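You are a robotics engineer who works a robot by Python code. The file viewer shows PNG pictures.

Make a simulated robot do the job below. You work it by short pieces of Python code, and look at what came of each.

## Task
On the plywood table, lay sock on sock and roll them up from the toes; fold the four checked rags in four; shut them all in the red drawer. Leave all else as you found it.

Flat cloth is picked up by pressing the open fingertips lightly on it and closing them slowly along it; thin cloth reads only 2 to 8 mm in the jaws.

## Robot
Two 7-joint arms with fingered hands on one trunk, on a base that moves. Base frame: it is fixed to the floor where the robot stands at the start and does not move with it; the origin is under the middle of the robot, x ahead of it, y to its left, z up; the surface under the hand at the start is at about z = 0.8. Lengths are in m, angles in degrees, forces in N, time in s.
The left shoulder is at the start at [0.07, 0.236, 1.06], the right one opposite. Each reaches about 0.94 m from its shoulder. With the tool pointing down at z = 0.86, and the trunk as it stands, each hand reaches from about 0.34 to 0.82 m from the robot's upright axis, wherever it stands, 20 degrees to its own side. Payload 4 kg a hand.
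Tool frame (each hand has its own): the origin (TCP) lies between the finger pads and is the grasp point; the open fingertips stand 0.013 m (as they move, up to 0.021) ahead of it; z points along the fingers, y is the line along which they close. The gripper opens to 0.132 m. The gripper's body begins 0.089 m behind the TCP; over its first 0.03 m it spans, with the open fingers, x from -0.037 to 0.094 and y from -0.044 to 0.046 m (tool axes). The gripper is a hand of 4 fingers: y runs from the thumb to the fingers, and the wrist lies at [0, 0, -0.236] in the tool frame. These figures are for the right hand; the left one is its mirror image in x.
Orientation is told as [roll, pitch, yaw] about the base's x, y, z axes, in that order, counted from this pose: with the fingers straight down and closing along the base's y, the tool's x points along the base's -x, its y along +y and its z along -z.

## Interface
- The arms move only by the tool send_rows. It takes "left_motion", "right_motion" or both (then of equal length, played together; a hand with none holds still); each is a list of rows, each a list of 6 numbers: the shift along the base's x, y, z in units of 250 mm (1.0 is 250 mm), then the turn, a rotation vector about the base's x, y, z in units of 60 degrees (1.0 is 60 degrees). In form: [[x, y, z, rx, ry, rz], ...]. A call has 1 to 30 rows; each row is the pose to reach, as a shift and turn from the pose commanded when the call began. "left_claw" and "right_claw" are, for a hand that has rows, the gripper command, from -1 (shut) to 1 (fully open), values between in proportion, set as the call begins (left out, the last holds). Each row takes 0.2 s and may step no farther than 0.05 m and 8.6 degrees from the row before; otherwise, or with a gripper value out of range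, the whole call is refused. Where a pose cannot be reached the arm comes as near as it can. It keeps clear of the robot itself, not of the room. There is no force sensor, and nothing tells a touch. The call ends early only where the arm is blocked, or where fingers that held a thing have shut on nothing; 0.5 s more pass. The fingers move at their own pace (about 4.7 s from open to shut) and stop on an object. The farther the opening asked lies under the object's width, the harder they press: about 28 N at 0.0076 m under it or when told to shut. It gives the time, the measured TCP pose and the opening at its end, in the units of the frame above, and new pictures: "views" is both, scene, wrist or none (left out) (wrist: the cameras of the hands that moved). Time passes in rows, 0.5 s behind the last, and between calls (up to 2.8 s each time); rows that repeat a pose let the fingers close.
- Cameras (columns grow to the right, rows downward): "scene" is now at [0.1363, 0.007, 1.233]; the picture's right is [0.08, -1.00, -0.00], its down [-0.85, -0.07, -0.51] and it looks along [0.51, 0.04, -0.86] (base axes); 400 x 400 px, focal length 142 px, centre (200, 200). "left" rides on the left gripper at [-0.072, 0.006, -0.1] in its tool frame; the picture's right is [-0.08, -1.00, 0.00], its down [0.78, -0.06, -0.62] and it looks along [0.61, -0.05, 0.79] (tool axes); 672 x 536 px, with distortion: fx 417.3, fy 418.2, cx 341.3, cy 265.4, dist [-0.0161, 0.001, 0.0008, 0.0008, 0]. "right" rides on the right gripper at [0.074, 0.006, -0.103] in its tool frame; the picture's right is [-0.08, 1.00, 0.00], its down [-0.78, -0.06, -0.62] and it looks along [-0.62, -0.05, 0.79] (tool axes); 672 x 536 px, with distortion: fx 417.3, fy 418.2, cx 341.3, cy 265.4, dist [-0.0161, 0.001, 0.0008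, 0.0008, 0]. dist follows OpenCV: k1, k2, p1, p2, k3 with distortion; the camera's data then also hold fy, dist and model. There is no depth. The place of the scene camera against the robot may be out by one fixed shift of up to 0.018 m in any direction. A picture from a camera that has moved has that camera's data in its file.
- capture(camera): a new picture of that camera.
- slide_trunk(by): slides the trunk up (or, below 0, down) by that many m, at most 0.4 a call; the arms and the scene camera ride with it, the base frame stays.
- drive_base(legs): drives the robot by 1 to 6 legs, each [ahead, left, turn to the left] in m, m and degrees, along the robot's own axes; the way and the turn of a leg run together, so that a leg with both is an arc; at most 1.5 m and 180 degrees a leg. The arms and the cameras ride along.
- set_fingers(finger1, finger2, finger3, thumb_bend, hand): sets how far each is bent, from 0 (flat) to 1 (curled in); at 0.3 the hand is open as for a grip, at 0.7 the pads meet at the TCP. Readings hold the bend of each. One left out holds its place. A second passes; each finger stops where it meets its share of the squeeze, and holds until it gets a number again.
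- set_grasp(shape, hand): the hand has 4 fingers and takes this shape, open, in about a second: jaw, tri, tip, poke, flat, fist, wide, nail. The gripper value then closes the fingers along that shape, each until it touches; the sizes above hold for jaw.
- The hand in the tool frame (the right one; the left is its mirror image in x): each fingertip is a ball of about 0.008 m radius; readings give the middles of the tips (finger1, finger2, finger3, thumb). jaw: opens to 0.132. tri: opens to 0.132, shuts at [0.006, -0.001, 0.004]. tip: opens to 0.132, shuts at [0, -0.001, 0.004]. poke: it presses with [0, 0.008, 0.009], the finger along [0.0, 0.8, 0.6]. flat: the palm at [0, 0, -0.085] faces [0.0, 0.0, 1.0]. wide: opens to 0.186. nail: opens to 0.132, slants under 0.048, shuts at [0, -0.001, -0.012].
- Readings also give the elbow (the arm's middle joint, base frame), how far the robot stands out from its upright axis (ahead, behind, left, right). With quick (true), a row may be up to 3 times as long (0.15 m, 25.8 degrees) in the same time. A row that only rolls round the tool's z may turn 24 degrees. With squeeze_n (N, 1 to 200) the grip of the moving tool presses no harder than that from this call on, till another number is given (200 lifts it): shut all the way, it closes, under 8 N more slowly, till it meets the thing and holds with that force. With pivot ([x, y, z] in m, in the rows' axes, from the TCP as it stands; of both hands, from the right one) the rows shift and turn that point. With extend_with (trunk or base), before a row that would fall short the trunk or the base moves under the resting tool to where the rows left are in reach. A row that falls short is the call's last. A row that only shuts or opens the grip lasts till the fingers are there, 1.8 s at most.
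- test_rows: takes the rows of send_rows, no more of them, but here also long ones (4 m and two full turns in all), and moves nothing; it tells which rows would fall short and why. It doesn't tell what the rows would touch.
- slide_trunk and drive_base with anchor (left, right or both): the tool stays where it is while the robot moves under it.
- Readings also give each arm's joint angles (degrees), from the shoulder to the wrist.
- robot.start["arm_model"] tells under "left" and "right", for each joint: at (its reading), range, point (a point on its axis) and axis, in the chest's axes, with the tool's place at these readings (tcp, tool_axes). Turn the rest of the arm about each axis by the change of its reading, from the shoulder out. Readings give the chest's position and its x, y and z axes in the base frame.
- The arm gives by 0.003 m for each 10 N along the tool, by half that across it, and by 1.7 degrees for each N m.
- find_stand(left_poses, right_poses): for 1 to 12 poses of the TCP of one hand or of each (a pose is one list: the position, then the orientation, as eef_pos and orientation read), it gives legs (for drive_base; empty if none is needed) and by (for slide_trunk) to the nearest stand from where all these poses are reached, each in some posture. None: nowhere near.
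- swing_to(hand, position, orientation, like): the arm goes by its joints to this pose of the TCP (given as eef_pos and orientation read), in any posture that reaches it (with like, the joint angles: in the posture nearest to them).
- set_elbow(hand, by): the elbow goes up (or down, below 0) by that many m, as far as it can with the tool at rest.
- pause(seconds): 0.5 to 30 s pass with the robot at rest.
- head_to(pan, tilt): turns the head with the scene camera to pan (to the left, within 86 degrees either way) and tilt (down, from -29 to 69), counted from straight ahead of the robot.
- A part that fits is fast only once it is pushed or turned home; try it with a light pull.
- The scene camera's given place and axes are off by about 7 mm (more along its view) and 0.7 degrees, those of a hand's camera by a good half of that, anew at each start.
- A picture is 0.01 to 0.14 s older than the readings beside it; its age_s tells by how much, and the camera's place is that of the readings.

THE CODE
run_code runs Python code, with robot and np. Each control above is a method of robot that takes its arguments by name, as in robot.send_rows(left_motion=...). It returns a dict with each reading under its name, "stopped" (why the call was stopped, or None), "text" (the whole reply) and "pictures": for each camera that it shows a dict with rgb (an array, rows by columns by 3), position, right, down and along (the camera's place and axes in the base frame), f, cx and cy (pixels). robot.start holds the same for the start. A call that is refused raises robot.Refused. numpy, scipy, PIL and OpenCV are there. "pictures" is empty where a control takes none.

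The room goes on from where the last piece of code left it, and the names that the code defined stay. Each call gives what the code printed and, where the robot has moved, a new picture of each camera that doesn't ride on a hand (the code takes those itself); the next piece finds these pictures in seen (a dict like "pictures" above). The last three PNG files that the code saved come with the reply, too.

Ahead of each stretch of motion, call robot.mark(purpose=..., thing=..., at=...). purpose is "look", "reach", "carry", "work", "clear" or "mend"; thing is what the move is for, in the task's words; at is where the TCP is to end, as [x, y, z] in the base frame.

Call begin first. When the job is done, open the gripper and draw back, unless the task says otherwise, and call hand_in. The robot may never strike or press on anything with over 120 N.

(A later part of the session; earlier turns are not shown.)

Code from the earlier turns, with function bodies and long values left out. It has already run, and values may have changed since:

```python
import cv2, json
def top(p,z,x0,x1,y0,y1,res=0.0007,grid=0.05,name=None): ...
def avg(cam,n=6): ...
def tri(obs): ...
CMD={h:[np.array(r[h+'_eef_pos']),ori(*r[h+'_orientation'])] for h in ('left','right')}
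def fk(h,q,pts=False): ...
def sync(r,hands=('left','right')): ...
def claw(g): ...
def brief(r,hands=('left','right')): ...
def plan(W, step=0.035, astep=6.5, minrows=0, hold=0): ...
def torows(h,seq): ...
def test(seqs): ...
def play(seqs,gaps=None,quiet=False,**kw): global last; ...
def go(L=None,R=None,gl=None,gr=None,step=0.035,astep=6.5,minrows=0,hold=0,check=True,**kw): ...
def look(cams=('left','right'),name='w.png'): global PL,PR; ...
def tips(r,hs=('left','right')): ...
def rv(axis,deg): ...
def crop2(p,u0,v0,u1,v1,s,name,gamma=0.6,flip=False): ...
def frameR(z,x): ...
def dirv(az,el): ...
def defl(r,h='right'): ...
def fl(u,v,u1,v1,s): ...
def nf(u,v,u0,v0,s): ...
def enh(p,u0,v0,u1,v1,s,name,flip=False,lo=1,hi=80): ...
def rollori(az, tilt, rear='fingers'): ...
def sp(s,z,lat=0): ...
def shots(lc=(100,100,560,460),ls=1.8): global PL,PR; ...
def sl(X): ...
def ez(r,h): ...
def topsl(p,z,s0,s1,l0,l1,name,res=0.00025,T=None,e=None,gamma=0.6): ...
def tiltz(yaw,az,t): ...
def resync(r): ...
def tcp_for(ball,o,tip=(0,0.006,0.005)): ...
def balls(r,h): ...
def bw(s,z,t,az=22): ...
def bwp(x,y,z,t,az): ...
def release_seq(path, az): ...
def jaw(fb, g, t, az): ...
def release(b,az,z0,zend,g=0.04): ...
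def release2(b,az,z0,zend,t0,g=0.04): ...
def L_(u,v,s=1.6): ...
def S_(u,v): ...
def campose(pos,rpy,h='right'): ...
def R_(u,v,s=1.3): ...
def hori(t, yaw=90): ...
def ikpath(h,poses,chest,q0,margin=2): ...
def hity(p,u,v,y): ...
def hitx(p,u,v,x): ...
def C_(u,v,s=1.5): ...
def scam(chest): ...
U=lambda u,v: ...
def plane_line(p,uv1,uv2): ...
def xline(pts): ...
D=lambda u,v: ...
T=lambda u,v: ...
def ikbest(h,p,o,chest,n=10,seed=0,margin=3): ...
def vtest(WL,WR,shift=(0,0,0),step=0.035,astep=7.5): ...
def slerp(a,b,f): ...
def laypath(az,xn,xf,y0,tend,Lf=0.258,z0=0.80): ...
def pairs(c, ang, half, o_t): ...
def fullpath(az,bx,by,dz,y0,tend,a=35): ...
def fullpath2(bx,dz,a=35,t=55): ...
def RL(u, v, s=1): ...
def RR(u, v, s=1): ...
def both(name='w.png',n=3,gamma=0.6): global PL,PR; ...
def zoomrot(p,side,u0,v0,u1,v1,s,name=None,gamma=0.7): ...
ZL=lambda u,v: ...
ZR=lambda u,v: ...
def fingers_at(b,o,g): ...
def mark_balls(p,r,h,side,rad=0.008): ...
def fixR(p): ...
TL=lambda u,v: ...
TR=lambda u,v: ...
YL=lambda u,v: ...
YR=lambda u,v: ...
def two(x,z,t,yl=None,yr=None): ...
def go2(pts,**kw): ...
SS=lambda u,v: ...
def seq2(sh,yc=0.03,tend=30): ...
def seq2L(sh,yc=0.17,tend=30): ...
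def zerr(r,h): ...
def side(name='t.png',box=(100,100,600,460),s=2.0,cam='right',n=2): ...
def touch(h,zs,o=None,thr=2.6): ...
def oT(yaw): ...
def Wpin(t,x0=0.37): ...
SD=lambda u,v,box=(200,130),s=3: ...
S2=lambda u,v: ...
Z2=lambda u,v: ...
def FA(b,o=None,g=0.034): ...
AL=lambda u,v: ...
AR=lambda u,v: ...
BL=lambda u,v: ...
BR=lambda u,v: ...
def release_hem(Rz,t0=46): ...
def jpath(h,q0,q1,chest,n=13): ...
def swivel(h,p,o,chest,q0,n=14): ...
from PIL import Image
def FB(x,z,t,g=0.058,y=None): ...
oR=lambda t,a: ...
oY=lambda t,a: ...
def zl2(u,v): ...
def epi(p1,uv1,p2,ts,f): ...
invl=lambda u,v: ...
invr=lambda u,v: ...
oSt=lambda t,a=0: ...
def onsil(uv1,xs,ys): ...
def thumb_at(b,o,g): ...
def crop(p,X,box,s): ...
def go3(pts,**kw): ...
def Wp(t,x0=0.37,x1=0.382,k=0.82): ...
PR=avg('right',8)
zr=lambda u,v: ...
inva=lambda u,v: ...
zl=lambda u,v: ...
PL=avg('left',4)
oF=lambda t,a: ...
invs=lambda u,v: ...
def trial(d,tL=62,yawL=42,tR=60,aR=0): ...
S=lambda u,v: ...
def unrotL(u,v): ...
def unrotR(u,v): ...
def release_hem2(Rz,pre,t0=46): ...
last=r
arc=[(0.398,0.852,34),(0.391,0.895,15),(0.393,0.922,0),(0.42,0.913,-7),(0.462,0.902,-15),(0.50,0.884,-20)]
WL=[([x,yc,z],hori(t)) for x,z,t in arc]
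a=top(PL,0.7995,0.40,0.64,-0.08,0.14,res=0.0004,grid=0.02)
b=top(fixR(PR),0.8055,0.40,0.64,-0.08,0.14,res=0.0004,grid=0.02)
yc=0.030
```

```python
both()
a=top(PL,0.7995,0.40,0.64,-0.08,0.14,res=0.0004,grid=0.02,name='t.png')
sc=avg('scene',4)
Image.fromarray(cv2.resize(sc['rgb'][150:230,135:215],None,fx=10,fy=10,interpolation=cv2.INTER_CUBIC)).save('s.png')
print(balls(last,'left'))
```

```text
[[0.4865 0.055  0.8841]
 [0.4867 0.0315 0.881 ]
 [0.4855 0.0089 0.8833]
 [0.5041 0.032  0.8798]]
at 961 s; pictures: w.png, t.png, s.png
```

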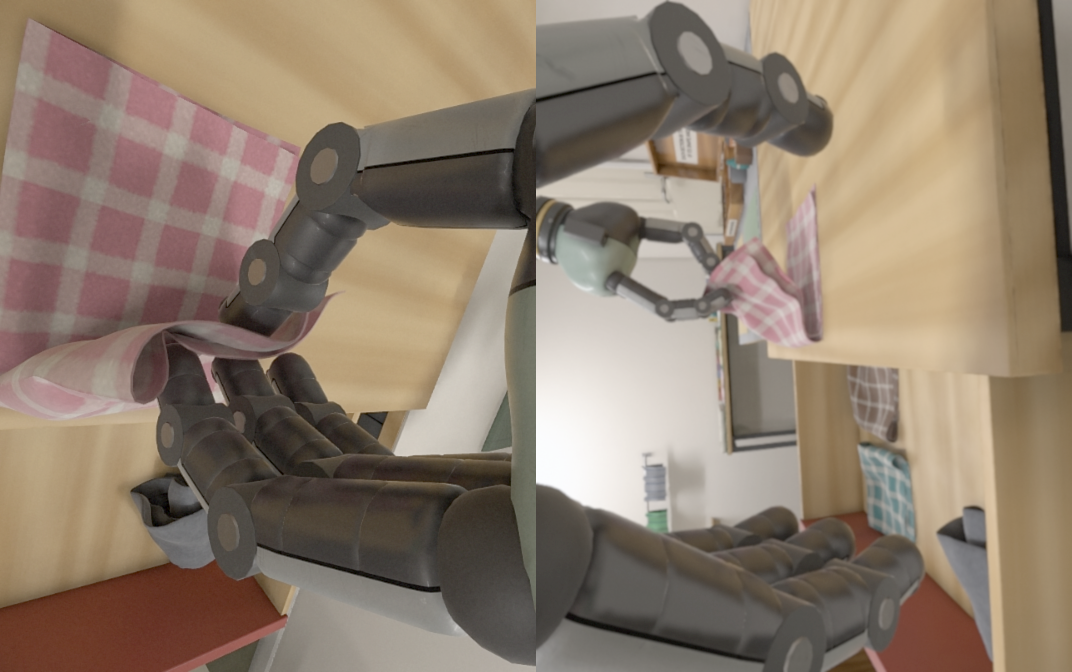

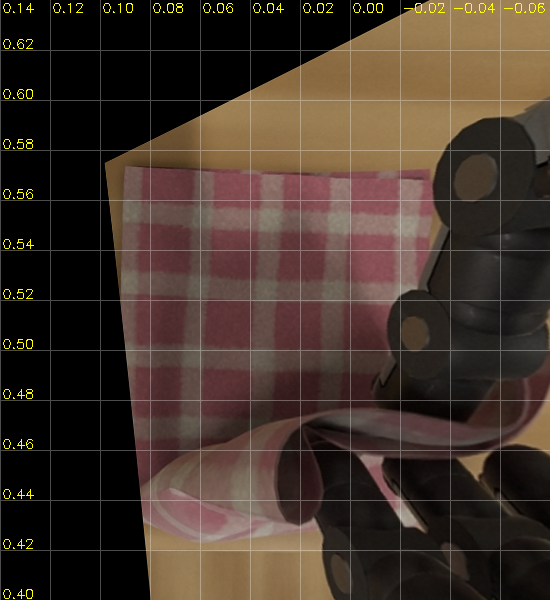

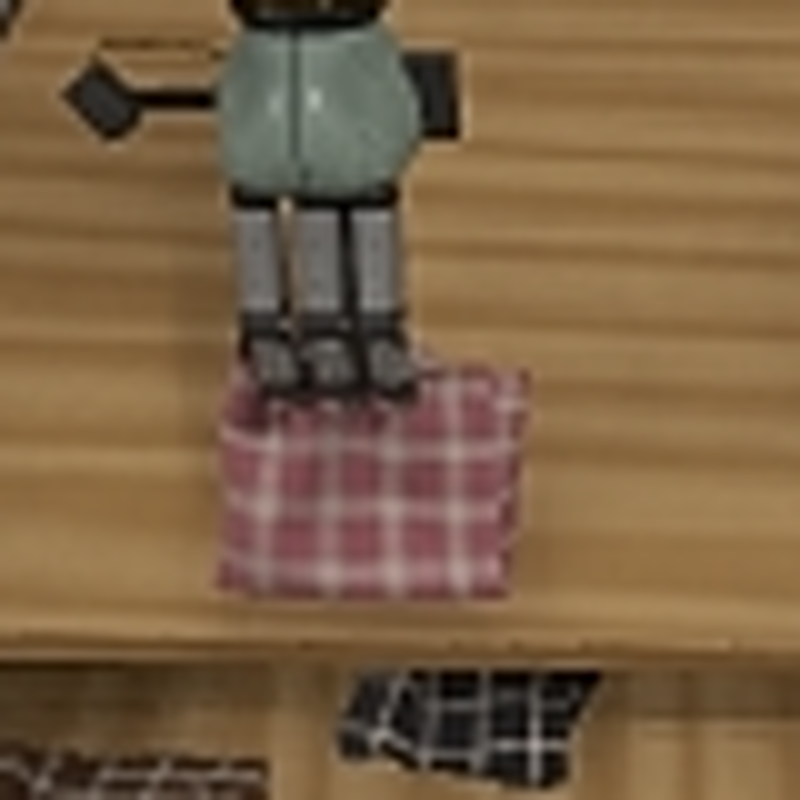

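```python
for t1,t2 in [(-19,-17),(-18,-15),(-17,-13),(-16,-10)]:
    print(t1,t2,vtest([([0.534,yc,0.861],hori(t1)),([0.552,yc,0.837],hori(t2))],None,step=0.014,astep=7))
print(last['left_elbow'],last['chest position'])
```

```text
-19 -17 (6, 'every row is in reach')
-18 -15 (6, 'every row is in reach')
-17 -13 (6, 'every row is in reach')
-16 -10 (6, 'every row is in reach')
[0.3261, 0.1399, 1.2719] [-0.0694, -0.1031, 1.1551]
at 964 s; pictures: scene
```

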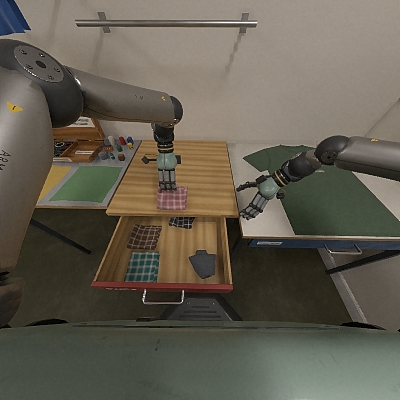

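```python
robot.mark(purpose='work',thing='pink rag',at=[0.552,yc,0.837])
r=go(L=[([0.534,yc,0.861],hori(-18.5)),([0.552,yc,0.837],hori(-16))],step=0.014,astep=7)
```

```text
left [0.5523 0.0309 0.8364] [15.9, 0.0, 89.9] err [ 0.3  0.9 -0.6] gap 0.0144 q [105.3, -1.5, -145.8, 50.1, -64.7, 58.8, -40.6]
at 967 s; pictures: scene
```

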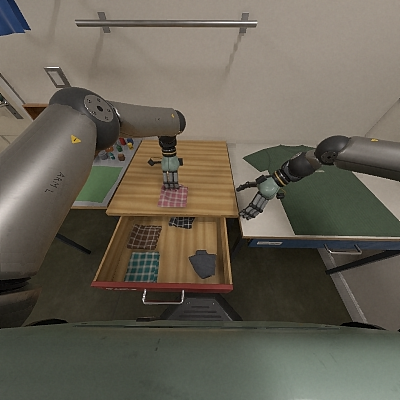

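```python
both()
a=top(PL,0.7995,0.40,0.64,-0.08,0.14,res=0.0004,grid=0.02,name='t.png')
sc=avg('scene',4)
Image.fromarray(cv2.resize(sc['rgb'][150:230,135:215],None,fx=10,fy=10,interpolation=cv2.INTER_CUBIC)).save('s.png')
print(balls(last,'left'))
```

```text
[[0.5396 0.054  0.8351]
 [0.5401 0.0305 0.8321]
 [0.5387 0.0079 0.8343]
 [0.557  0.0306 0.8338]]
at 968 s; pictures: w.png, t.png, s.png
```

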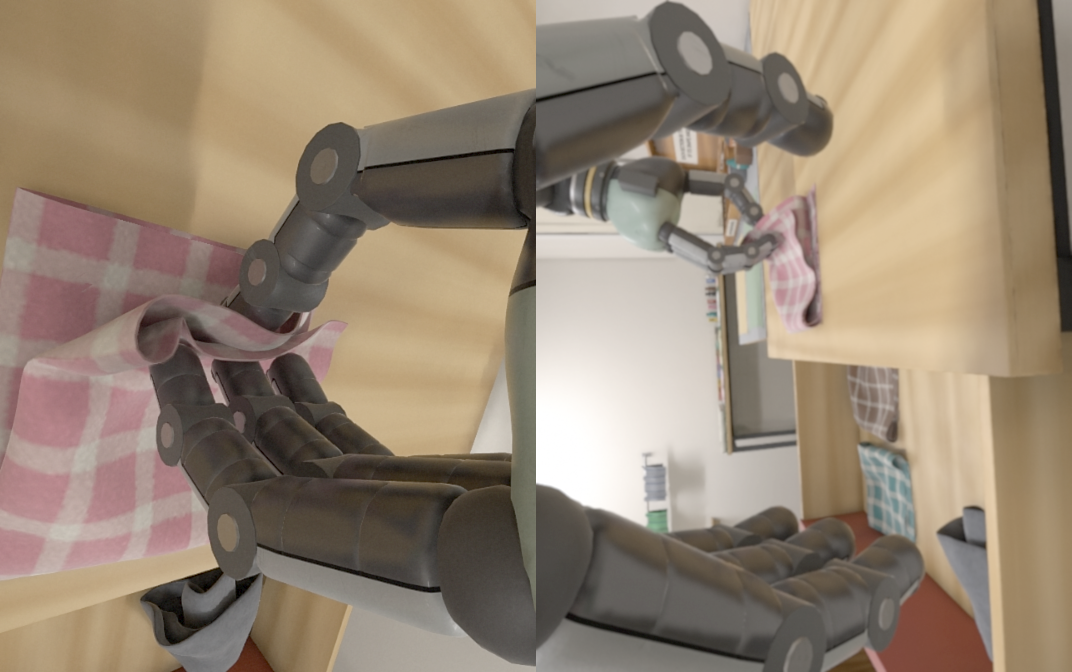

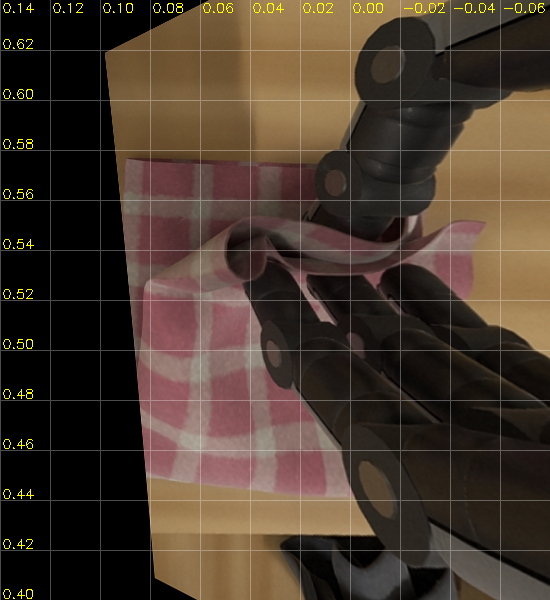

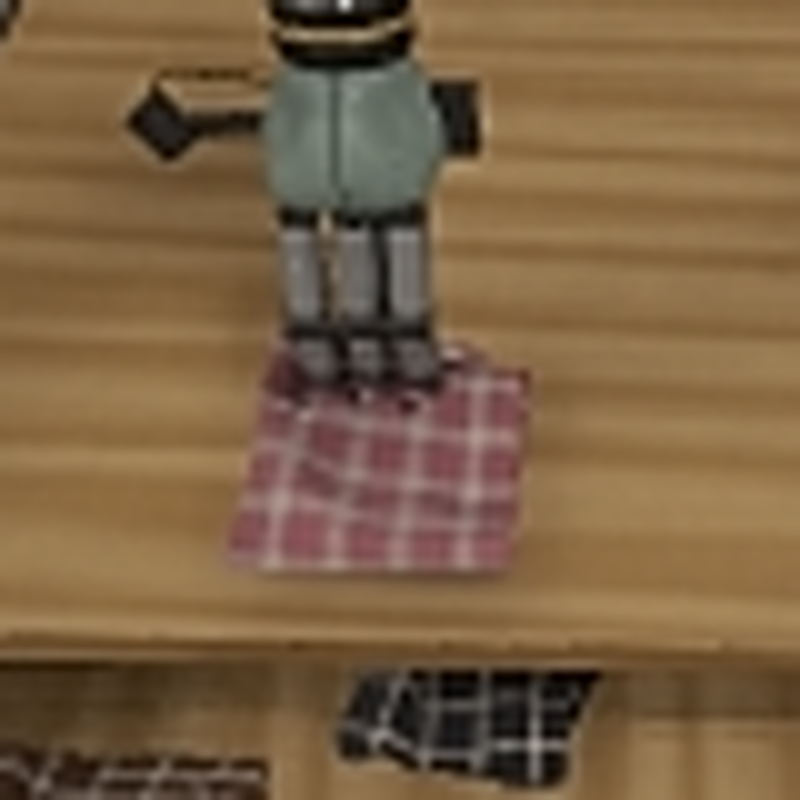

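```python
n=8
gs=[0.005,0.011,0.0165,0.022,0.028,0.0335,0.039,0.04]
xs=np.linspace(0.5445,0.554,n); zs=np.linspace(0.832,0.814,n); ts=np.linspace(-15,12,n)
seq={'left':[fingers_at([x,yc,z],hori(t),g) for x,z,t,g in zip(xs,zs,ts,gs)]}
print(test(seq))
robot.mark(purpose='work',thing='pink rag',at=seq['left'][-1][0].round(3).tolist())
r=play(seq,{'left':0.04})
```

```text
every row is in reach
left [0.5798 0.0311 0.8247] [-12.1, -0.3, 89.9] err [-0.5  1.1 -0. ] gap 0.0394 q [107.7, 18.7, -125.2, 83.0, -57.5, 8.7, -24.5]
at 970 s; pictures: scene
```

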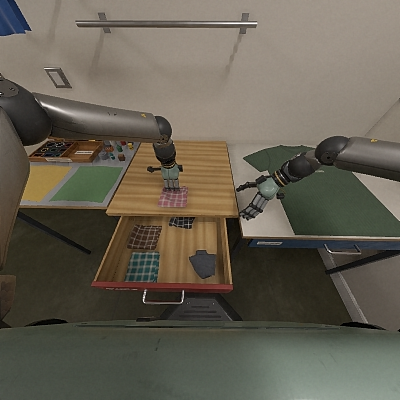

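```python
both()
a=top(PL,0.8015,0.40,0.64,-0.08,0.14,res=0.0004,grid=0.02,name='t.png')
sc=avg('scene',4)
Image.fromarray(cv2.resize(sc['rgb'][150:230,135:215],None,fx=10,fy=10,interpolation=cv2.INTER_CUBIC)).save('s.png')
print(balls(last,'left'))
```

```text
[[0.553  0.0538 0.8139]
 [0.5531 0.0312 0.8141]
 [0.5531 0.0077 0.8136]
 [0.6099 0.0314 0.8274]]
at 970 s; pictures: w.png, t.png, s.png
```

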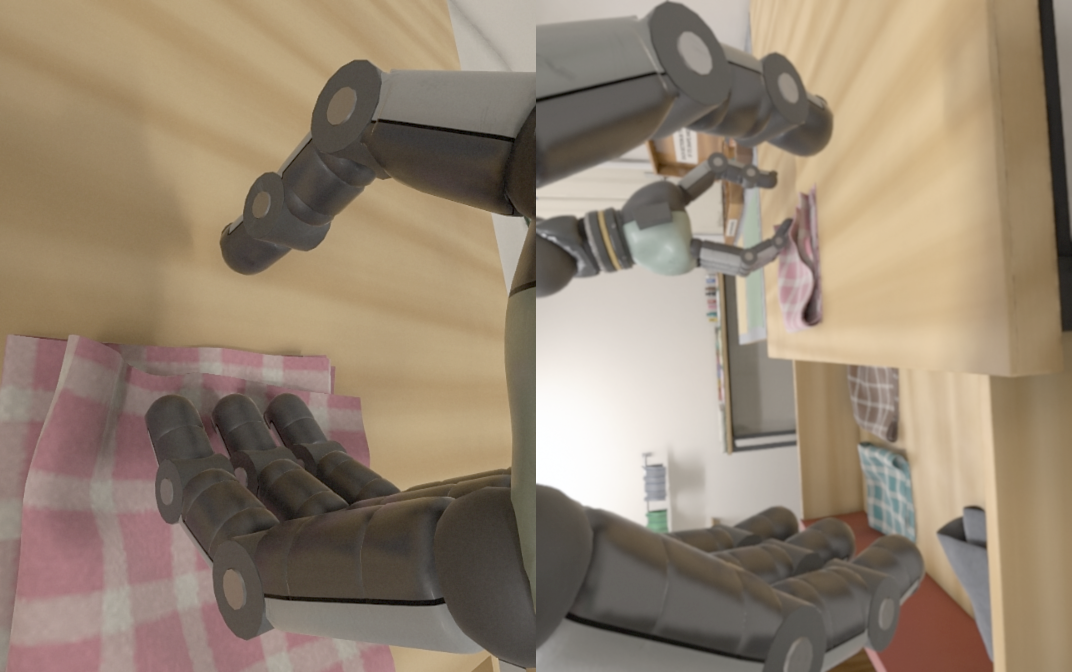

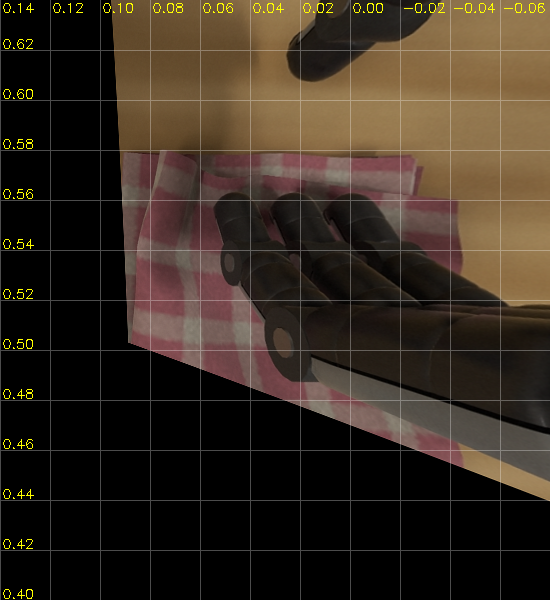

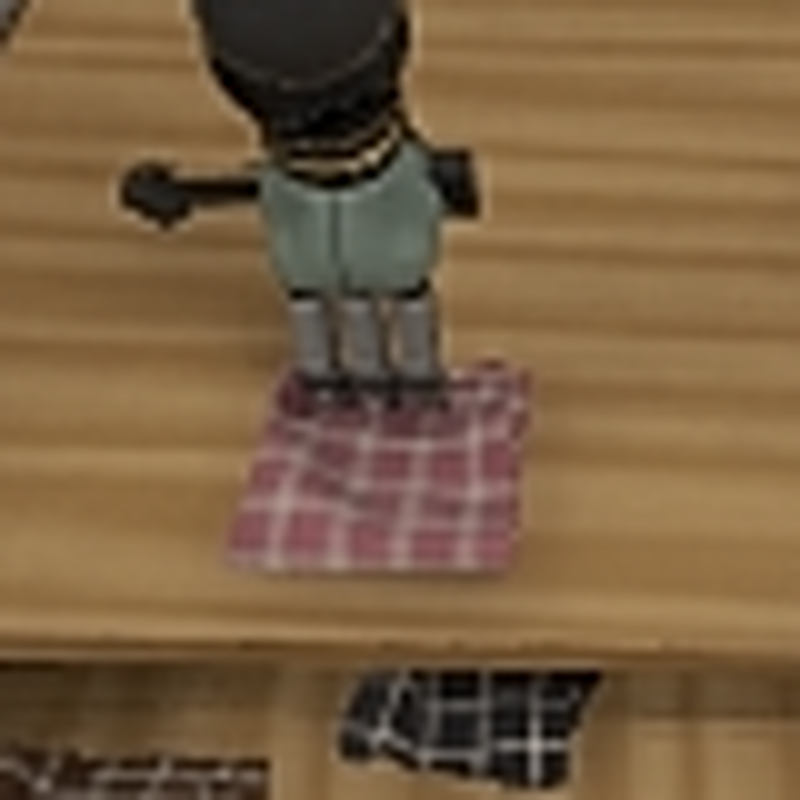

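```python
print(np.round(hity(fixR(PR),*unrotR(815-536,325),-0.035),4), np.round(hity(fixR(PR),*unrotR(815-536,186),-0.035),4))
robot.mark(purpose='work',thing='pink rag',at=[0.587,0.035,0.818])
r=go(L=[fingers_at([0.559,0.034,0.812],hori(12),0.04),fingers_at([0.561,0.036,0.8085],hori(12),0.04)],step=0.004)
print(balls(r,'left'))
z0=CMD['left'][0][2]
r=touch('left',[z0-0.0015,z0-0.003,z0-0.0045],thr=1.5)
print(balls(r,'left'))
both()
a=top(PL,0.8015,0.40,0.64,-0.08,0.14,res=0.0004,grid=0.02,name='t.png')
```

```text
[ 0.448  -0.035   0.8078] [ 0.5752 -0.035   0.7988]
left [0.5865 0.0369 0.8189] [-12.0, -0.3, 89.9] err [-0.8  0.9 -0.3] gap 0.0394 q [106.8, 18.6, -125.7, 81.1, -56.9, 9.2, -26.0]
[[0.5597 0.0596 0.8081]
 [0.5598 0.037  0.8083]
 [0.5597 0.0135 0.8079]
 [0.6166 0.0372 0.8215]]
z 0.8177122653465665 meas 0.8179 err 0.2 [-11.9, -0.3, 89.9] 0.0394
z 0.8162122653465664 meas 0.8181 err 1.9 [-11.9, -0.3, 89.9] 0.0384
[[0.5612 0.0602 0.8062]
 [0.5603 0.0372 0.8076]
 [0.5614 0.0144 0.8063]
 [0.6171 0.0374 0.8207]]
at 973 s; pictures: scene, w.png, t.png
```

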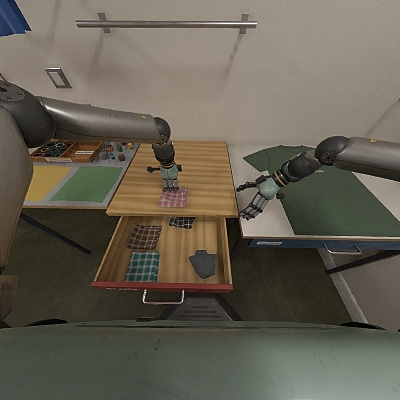

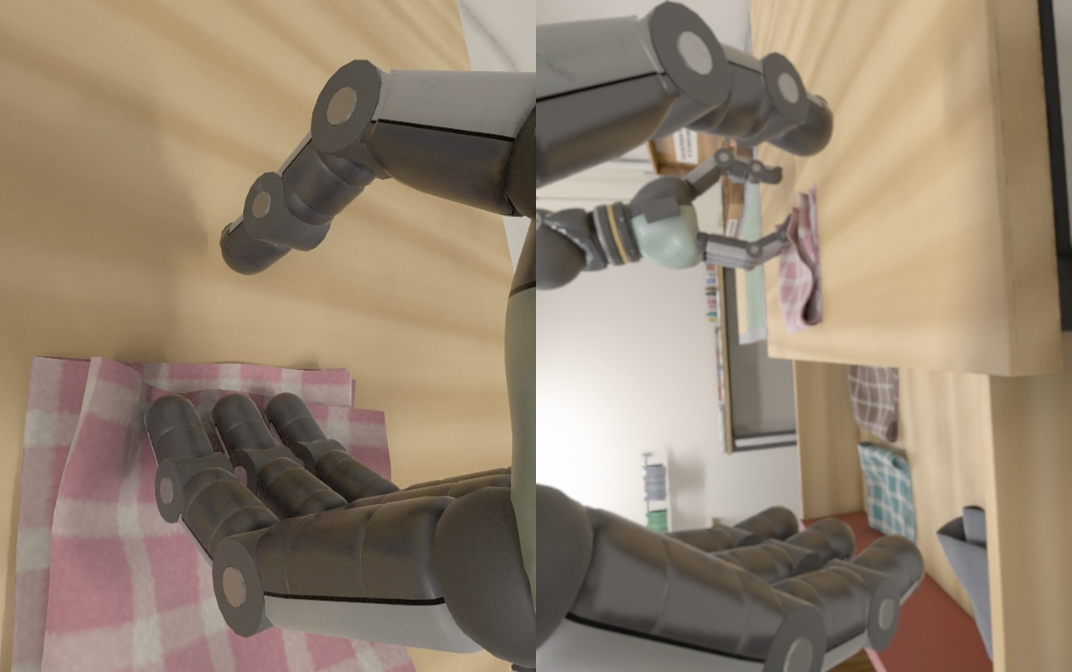

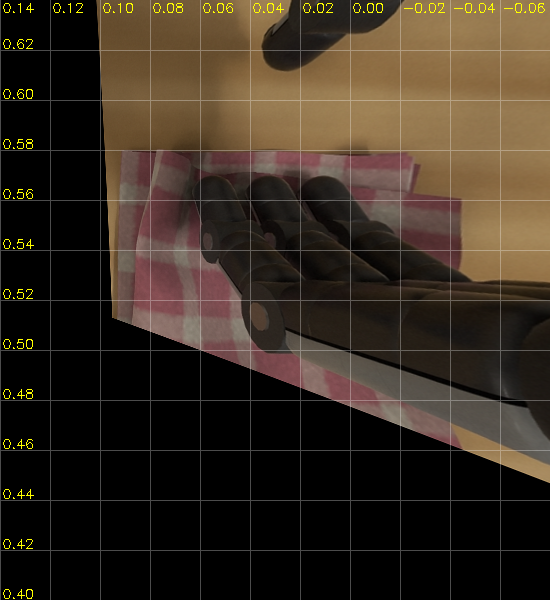

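```python
p=CMD['left'][0]+np.array([-0.056,0,0])
robot.mark(purpose='work',thing='pink rag',at=p.round(3).tolist())
r=go(L=[(p,None)],step=0.011)
both()
a=top(PL,0.8015,0.36,0.60,-0.08,0.14,res=0.0004,grid=0.02,name='t.png')
sc=avg('scene',4)
Image.fromarray(cv2.resize(sc['rgb'][160:240,135:215],None,fx=10,fy=10,interpolation=cv2.INTER_CUBIC)).save('s.png')
```

```text
left [0.532  0.0373 0.8181] [-12.1, -0.3, 89.9] err [0.7 1.3 1.9] gap 0.0395 q [108.5, 23.9, -123.9, 95.2, -58.6, 2.9, -19.4]
at 974 s; pictures: scene, w.png, t.png, s.png
```

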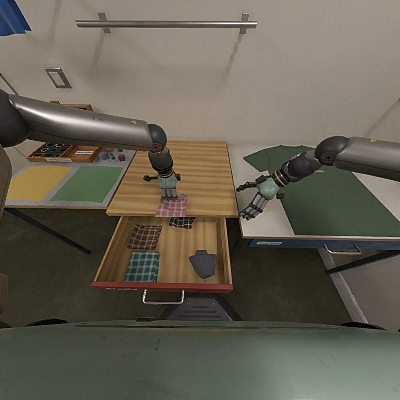

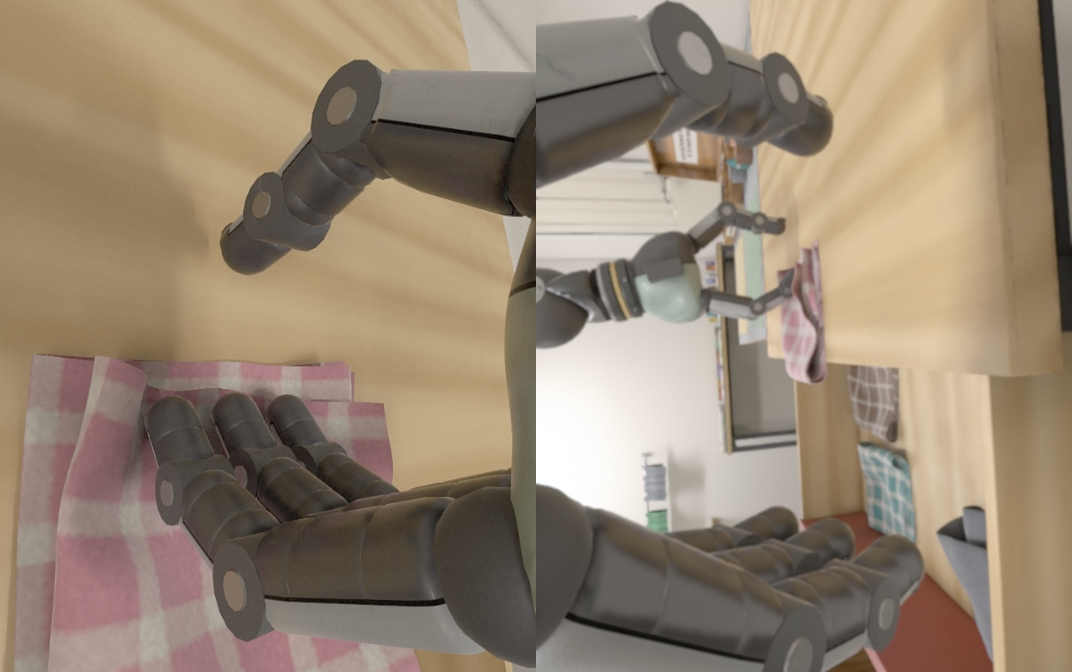

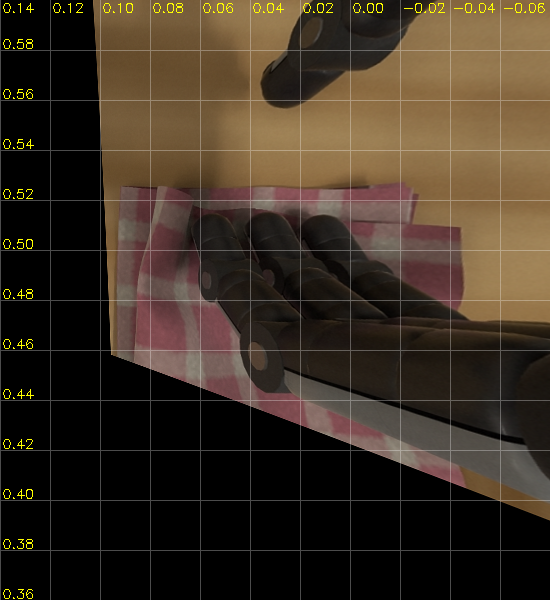

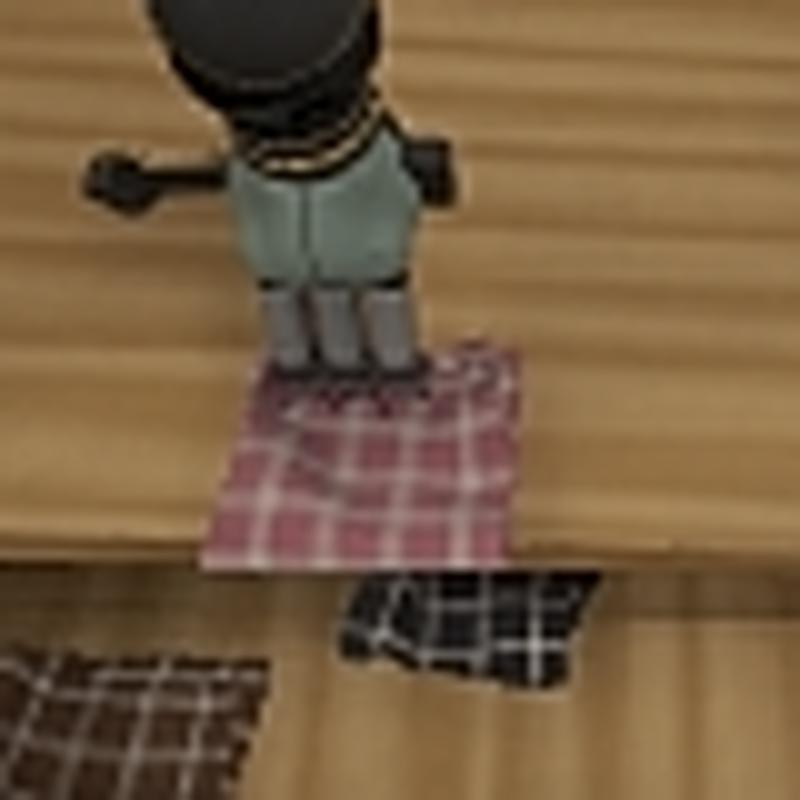

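```python
yc=0.031
W=[FB(0.499,0.83,12,g=0.048,y=0.035)]+[FB(x,z,t) for x,z,t in [(0.45,0.854,18),(0.392,0.843,29),(0.369,0.816,35),(0.362,0.777,43),(0.381,0.761,46),(0.400,0.765,48)]]
print(vtest(W,None,step=0.025))
robot.mark(purpose='reach',thing='folded pink rag',at=W[-1][0].round(3).tolist())
r=go(L=W,gl=0.058,step=[0.015,0.035,0.035,0.028,0.025,0.018,0.012],astep=7.5)
print(balls(r,'left'))
both()
```

```text
(11, 'every row is in reach')
left [0.4215 0.0321 0.7959] [-47.9, 0.0, 89.9] err [0.5 1.1 0.1] gap 0.0574 q [104.9, 9.3, -138.4, 132.1, -73.7, -59.2, 39.2]
[[0.4015 0.055  0.764 ]
 [0.4018 0.0316 0.7646]
 [0.4014 0.0089 0.7646]
 [0.4502 0.0318 0.8214]]
at 977 s; pictures: scene, w.png
```

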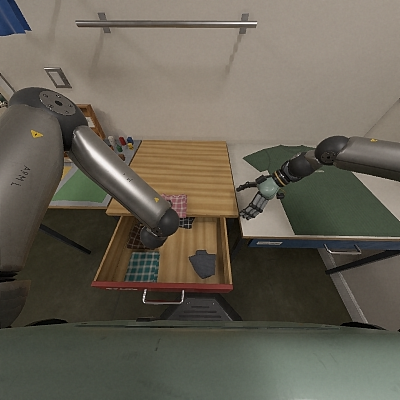

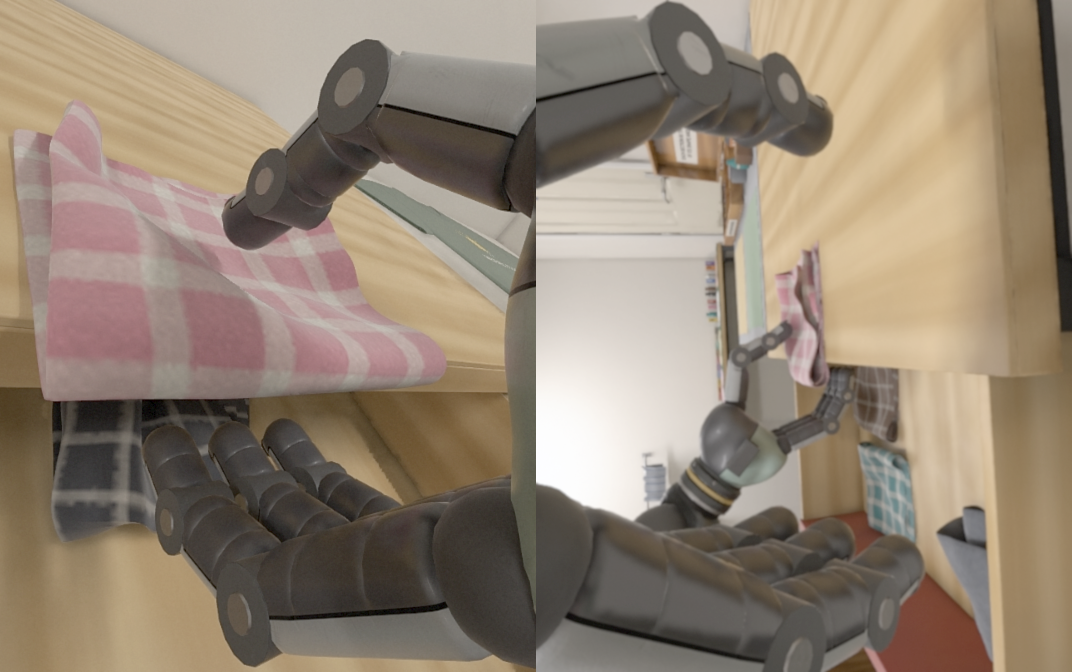

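```python
gs=[0.0525,0.047,0.041,0.0355,0.03,0.0245,0.019,0.013,0.008,0.005,0.005,0.005]
zs=[0.769,0.7735,0.778,0.782,0.786,0.7895,0.7925,0.795,0.797,0.798,0.798,0.798]
seq={'left':[fingers_at([0.4015,yc,z],hori(48),g) for z,g in zip(zs,gs)]}
print(test(seq))
robot.mark(purpose='reach',thing='folded pink rag',at=seq['left'][-1][0].round(3).tolist())
r=play(seq,{'left':0.0},squeeze_n=8)
print(r['left_bend'],r['left_fingertips'])
both()
```

```text
every row is in reach
left [0.4042 0.0314 0.8092] [-47.9, 0.0, 89.9] err [-0.6  0.4  0.1] gap 0.0 q [109.3, 0.7, -141.7, 136.4, -76.9, -56.3, 53.2]
[0.74, 0.69, 0.74, 0.7] [[-0.022, -0.0008, 0.0041], [-0.0004, 0.0084, 0.0066], [0.0231, -0.0014, 0.0042], [0.0003, -0.0093, 0.0052]]
at 980 s; pictures: scene, w.png
```

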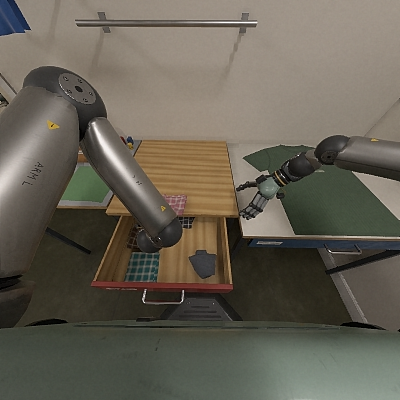

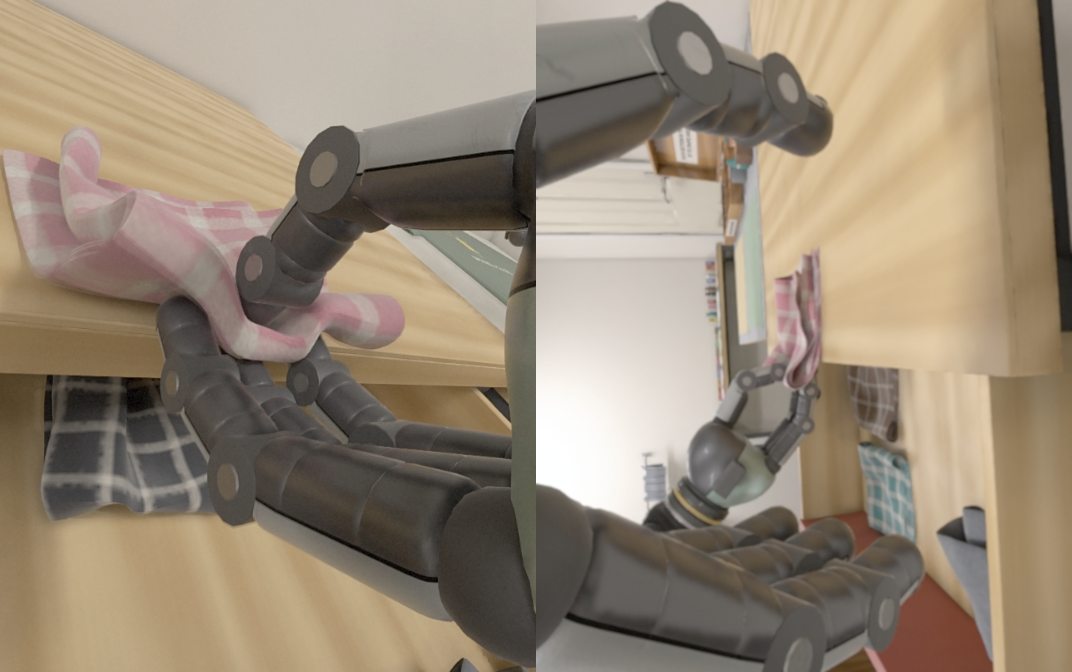

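```python
robot.mark(purpose='carry',thing='folded pink rag',at=[0.294,0.031,0.809])
r=robot.drive_base(legs=[[-0.11,0,0]]); last=r; sync(r)
print(r['stopped'], r['robot x, y, heading']); brief(r)
```

```text
None [-0.1866, -0.101, -0.3]
left [0.2909 0.0327 0.809 ] [-48.0, -0.1, 90.0] err [0. 0. 0.] gap 0.0 q [109.2, 0.6, -141.8, 136.4, -77.0, -56.3, 53.3]
right [ 0.3181 -0.2725  0.8751] [0.8, -38.3, 90.9] err [0. 0. 0.] gap 0.121 q [105.3, 58.9, -115.2, 108.1, -45.8, 28.8, -34.7]
at 982 s; pictures: scene
```

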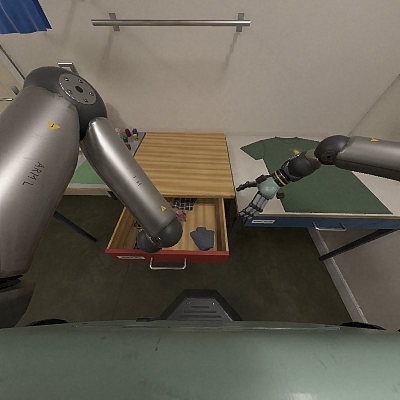

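```python
both()
sc=avg('scene',4)
Image.fromarray(cv2.resize(sc['rgb'][170:270,110:240],None,fx=7,fy=7,interpolation=cv2.INTER_CUBIC)).save('s.png')
zoomrot(PR,'R',150,200,450,560,3,'t.png',0.7);
```

```text
at 984 s; pictures: w.png, s.png, t.png
```

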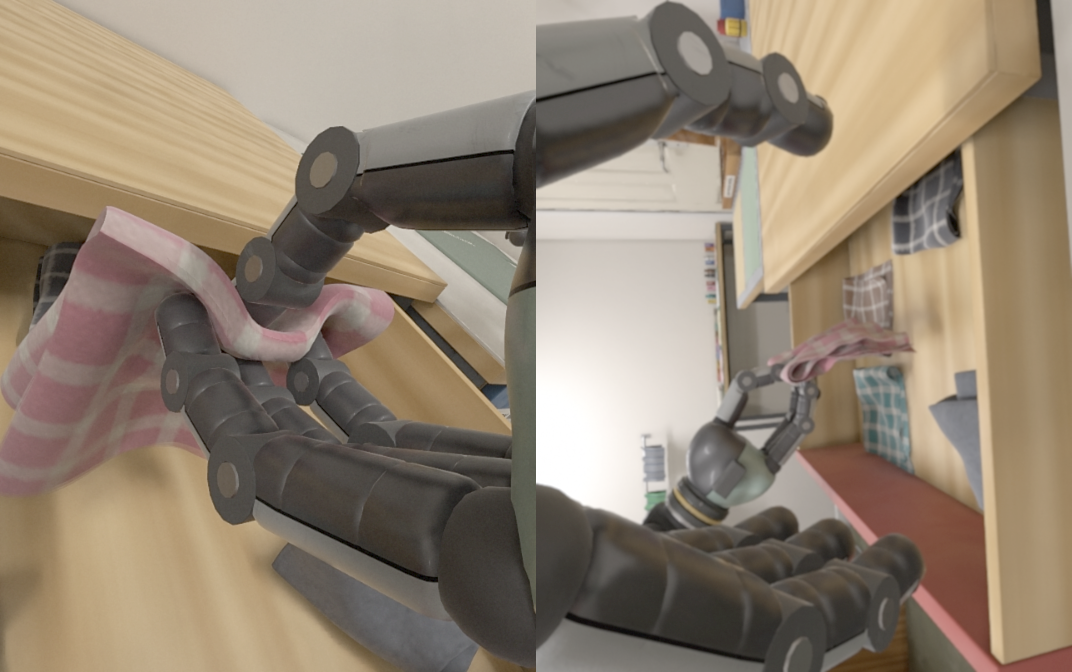

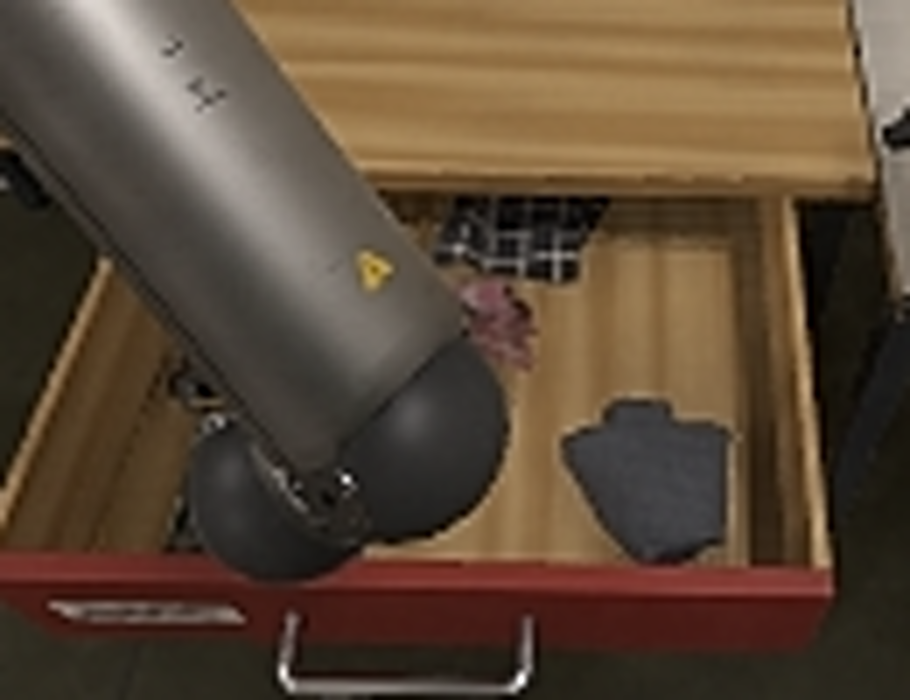

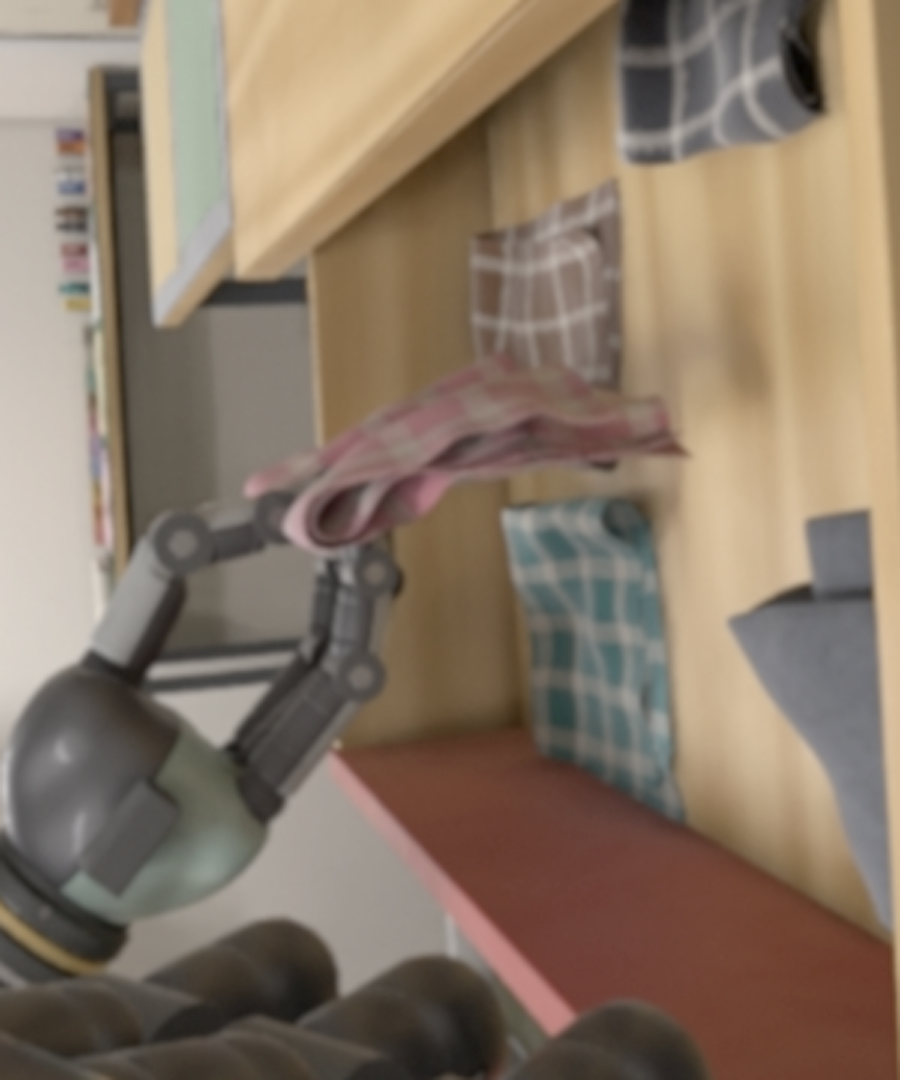

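```python
Rr=fixR(PR)
print(tri([(Rr,*unrotR(380,351.7)),(sc,185.0,222.2)]))
print([np.round(hity(Rr,*unrotR(380,351.7),y),3) for y in (-0.04,-0.03,-0.02)])
print(tri([(Rr,*unrotR(316.7,318.3)),(PL,*unrotL(2,400))]), tri([(Rr,*unrotR(325,355)),(PL,*unrotL(0,490))]))
a=top(Rr,0.666,0.12,0.56,-0.14,0.26,res=0.0005,grid=0.05,name='t.png')
```

```text
(array([ 0.3053, -0.0291,  0.7079]), [array([-1.1,  0.9]), array([0.1, 0.2])])
[array([ 0.305, -0.04 ,  0.713]), array([ 0.304, -0.03 ,  0.708]), array([ 0.304, -0.02 ,  0.702])]
(array([0.3443, 0.0846, 0.7239]), [array([ 2.8, -2.7]), array([11.8, -1.6])]) (array([0.3022, 0.0852, 0.7193]), [array([ 0.2, -0.2]), array([ 0.9, -0.2])])
at 984 s; pictures: t.png
```

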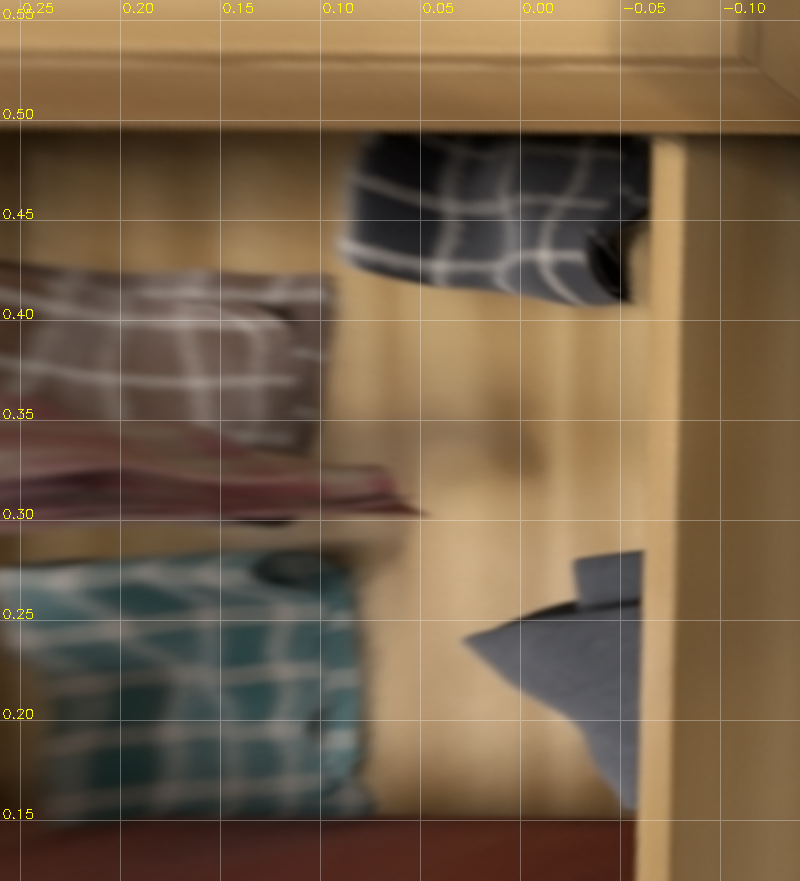

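```python
import linecache
ks=sorted([k for k in linecache.cache if k.startswith('code')],key=lambda k:int(k[4:]))
print(ks[-1],len(ks))
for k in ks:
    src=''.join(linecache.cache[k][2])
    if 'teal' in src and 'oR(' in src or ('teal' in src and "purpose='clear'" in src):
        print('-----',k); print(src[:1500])
```

```text
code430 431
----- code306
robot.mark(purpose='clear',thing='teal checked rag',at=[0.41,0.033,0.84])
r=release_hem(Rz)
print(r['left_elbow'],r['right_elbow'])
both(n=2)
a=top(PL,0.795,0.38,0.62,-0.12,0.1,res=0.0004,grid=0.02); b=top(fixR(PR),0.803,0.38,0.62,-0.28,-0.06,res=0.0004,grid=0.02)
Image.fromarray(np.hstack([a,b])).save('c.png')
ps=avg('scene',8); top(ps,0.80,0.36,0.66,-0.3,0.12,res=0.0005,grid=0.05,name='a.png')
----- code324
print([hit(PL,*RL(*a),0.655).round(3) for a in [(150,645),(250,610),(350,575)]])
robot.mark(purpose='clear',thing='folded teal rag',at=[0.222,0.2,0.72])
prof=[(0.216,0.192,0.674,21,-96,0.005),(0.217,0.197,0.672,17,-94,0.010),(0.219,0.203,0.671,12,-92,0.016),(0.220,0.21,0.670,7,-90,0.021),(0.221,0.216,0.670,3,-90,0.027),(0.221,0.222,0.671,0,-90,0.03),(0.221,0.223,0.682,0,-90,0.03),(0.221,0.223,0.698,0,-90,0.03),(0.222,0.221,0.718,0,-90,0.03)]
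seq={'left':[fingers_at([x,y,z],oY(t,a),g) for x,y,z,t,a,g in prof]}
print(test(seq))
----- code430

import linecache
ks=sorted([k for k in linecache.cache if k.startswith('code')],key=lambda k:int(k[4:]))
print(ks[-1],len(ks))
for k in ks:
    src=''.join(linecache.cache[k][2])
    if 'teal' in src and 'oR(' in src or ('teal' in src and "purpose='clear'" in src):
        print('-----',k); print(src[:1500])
at 984 s; pictures: none, as the robot has not moved
```

```python
W=[([0.332,0.012,0.795],oR(50,3)),([0.364,-0.006,0.774],oR(51,5)),([0.362,-0.006,0.760],oR(51,5)),([0.340,0.001,0.745],oR(50,5)),([0.316,0.008,0.728],oR(47,5))]
W2=[([0.293,0.014,0.709],oR(41,3)),([0.274,0.018,0.690],oR(34,0))]
print(vtest(W+W2,None,step=0.016,astep=5))
robot.mark(purpose='carry',thing='folded pink rag',at=[0.274,0.018,0.690])
r=go(L=W,step=[0.02,0.016,0.012,0.016,0.016],astep=5)
both(n=2)
zoomrot(PR,'R',200,220,470,520,3.5,'t.png',0.7);
```

```text
(14, 'every row is in reach')
left [0.3154 0.0081 0.7279] [-47.0, 5.0, 90.1] err [-0.6  0.1 -0.1] gap 0.0 q [90.2, 22.4, -133.1, 122.9, -48.9, -68.9, 3.1]
at 986 s; pictures: scene, w.png, t.png
```

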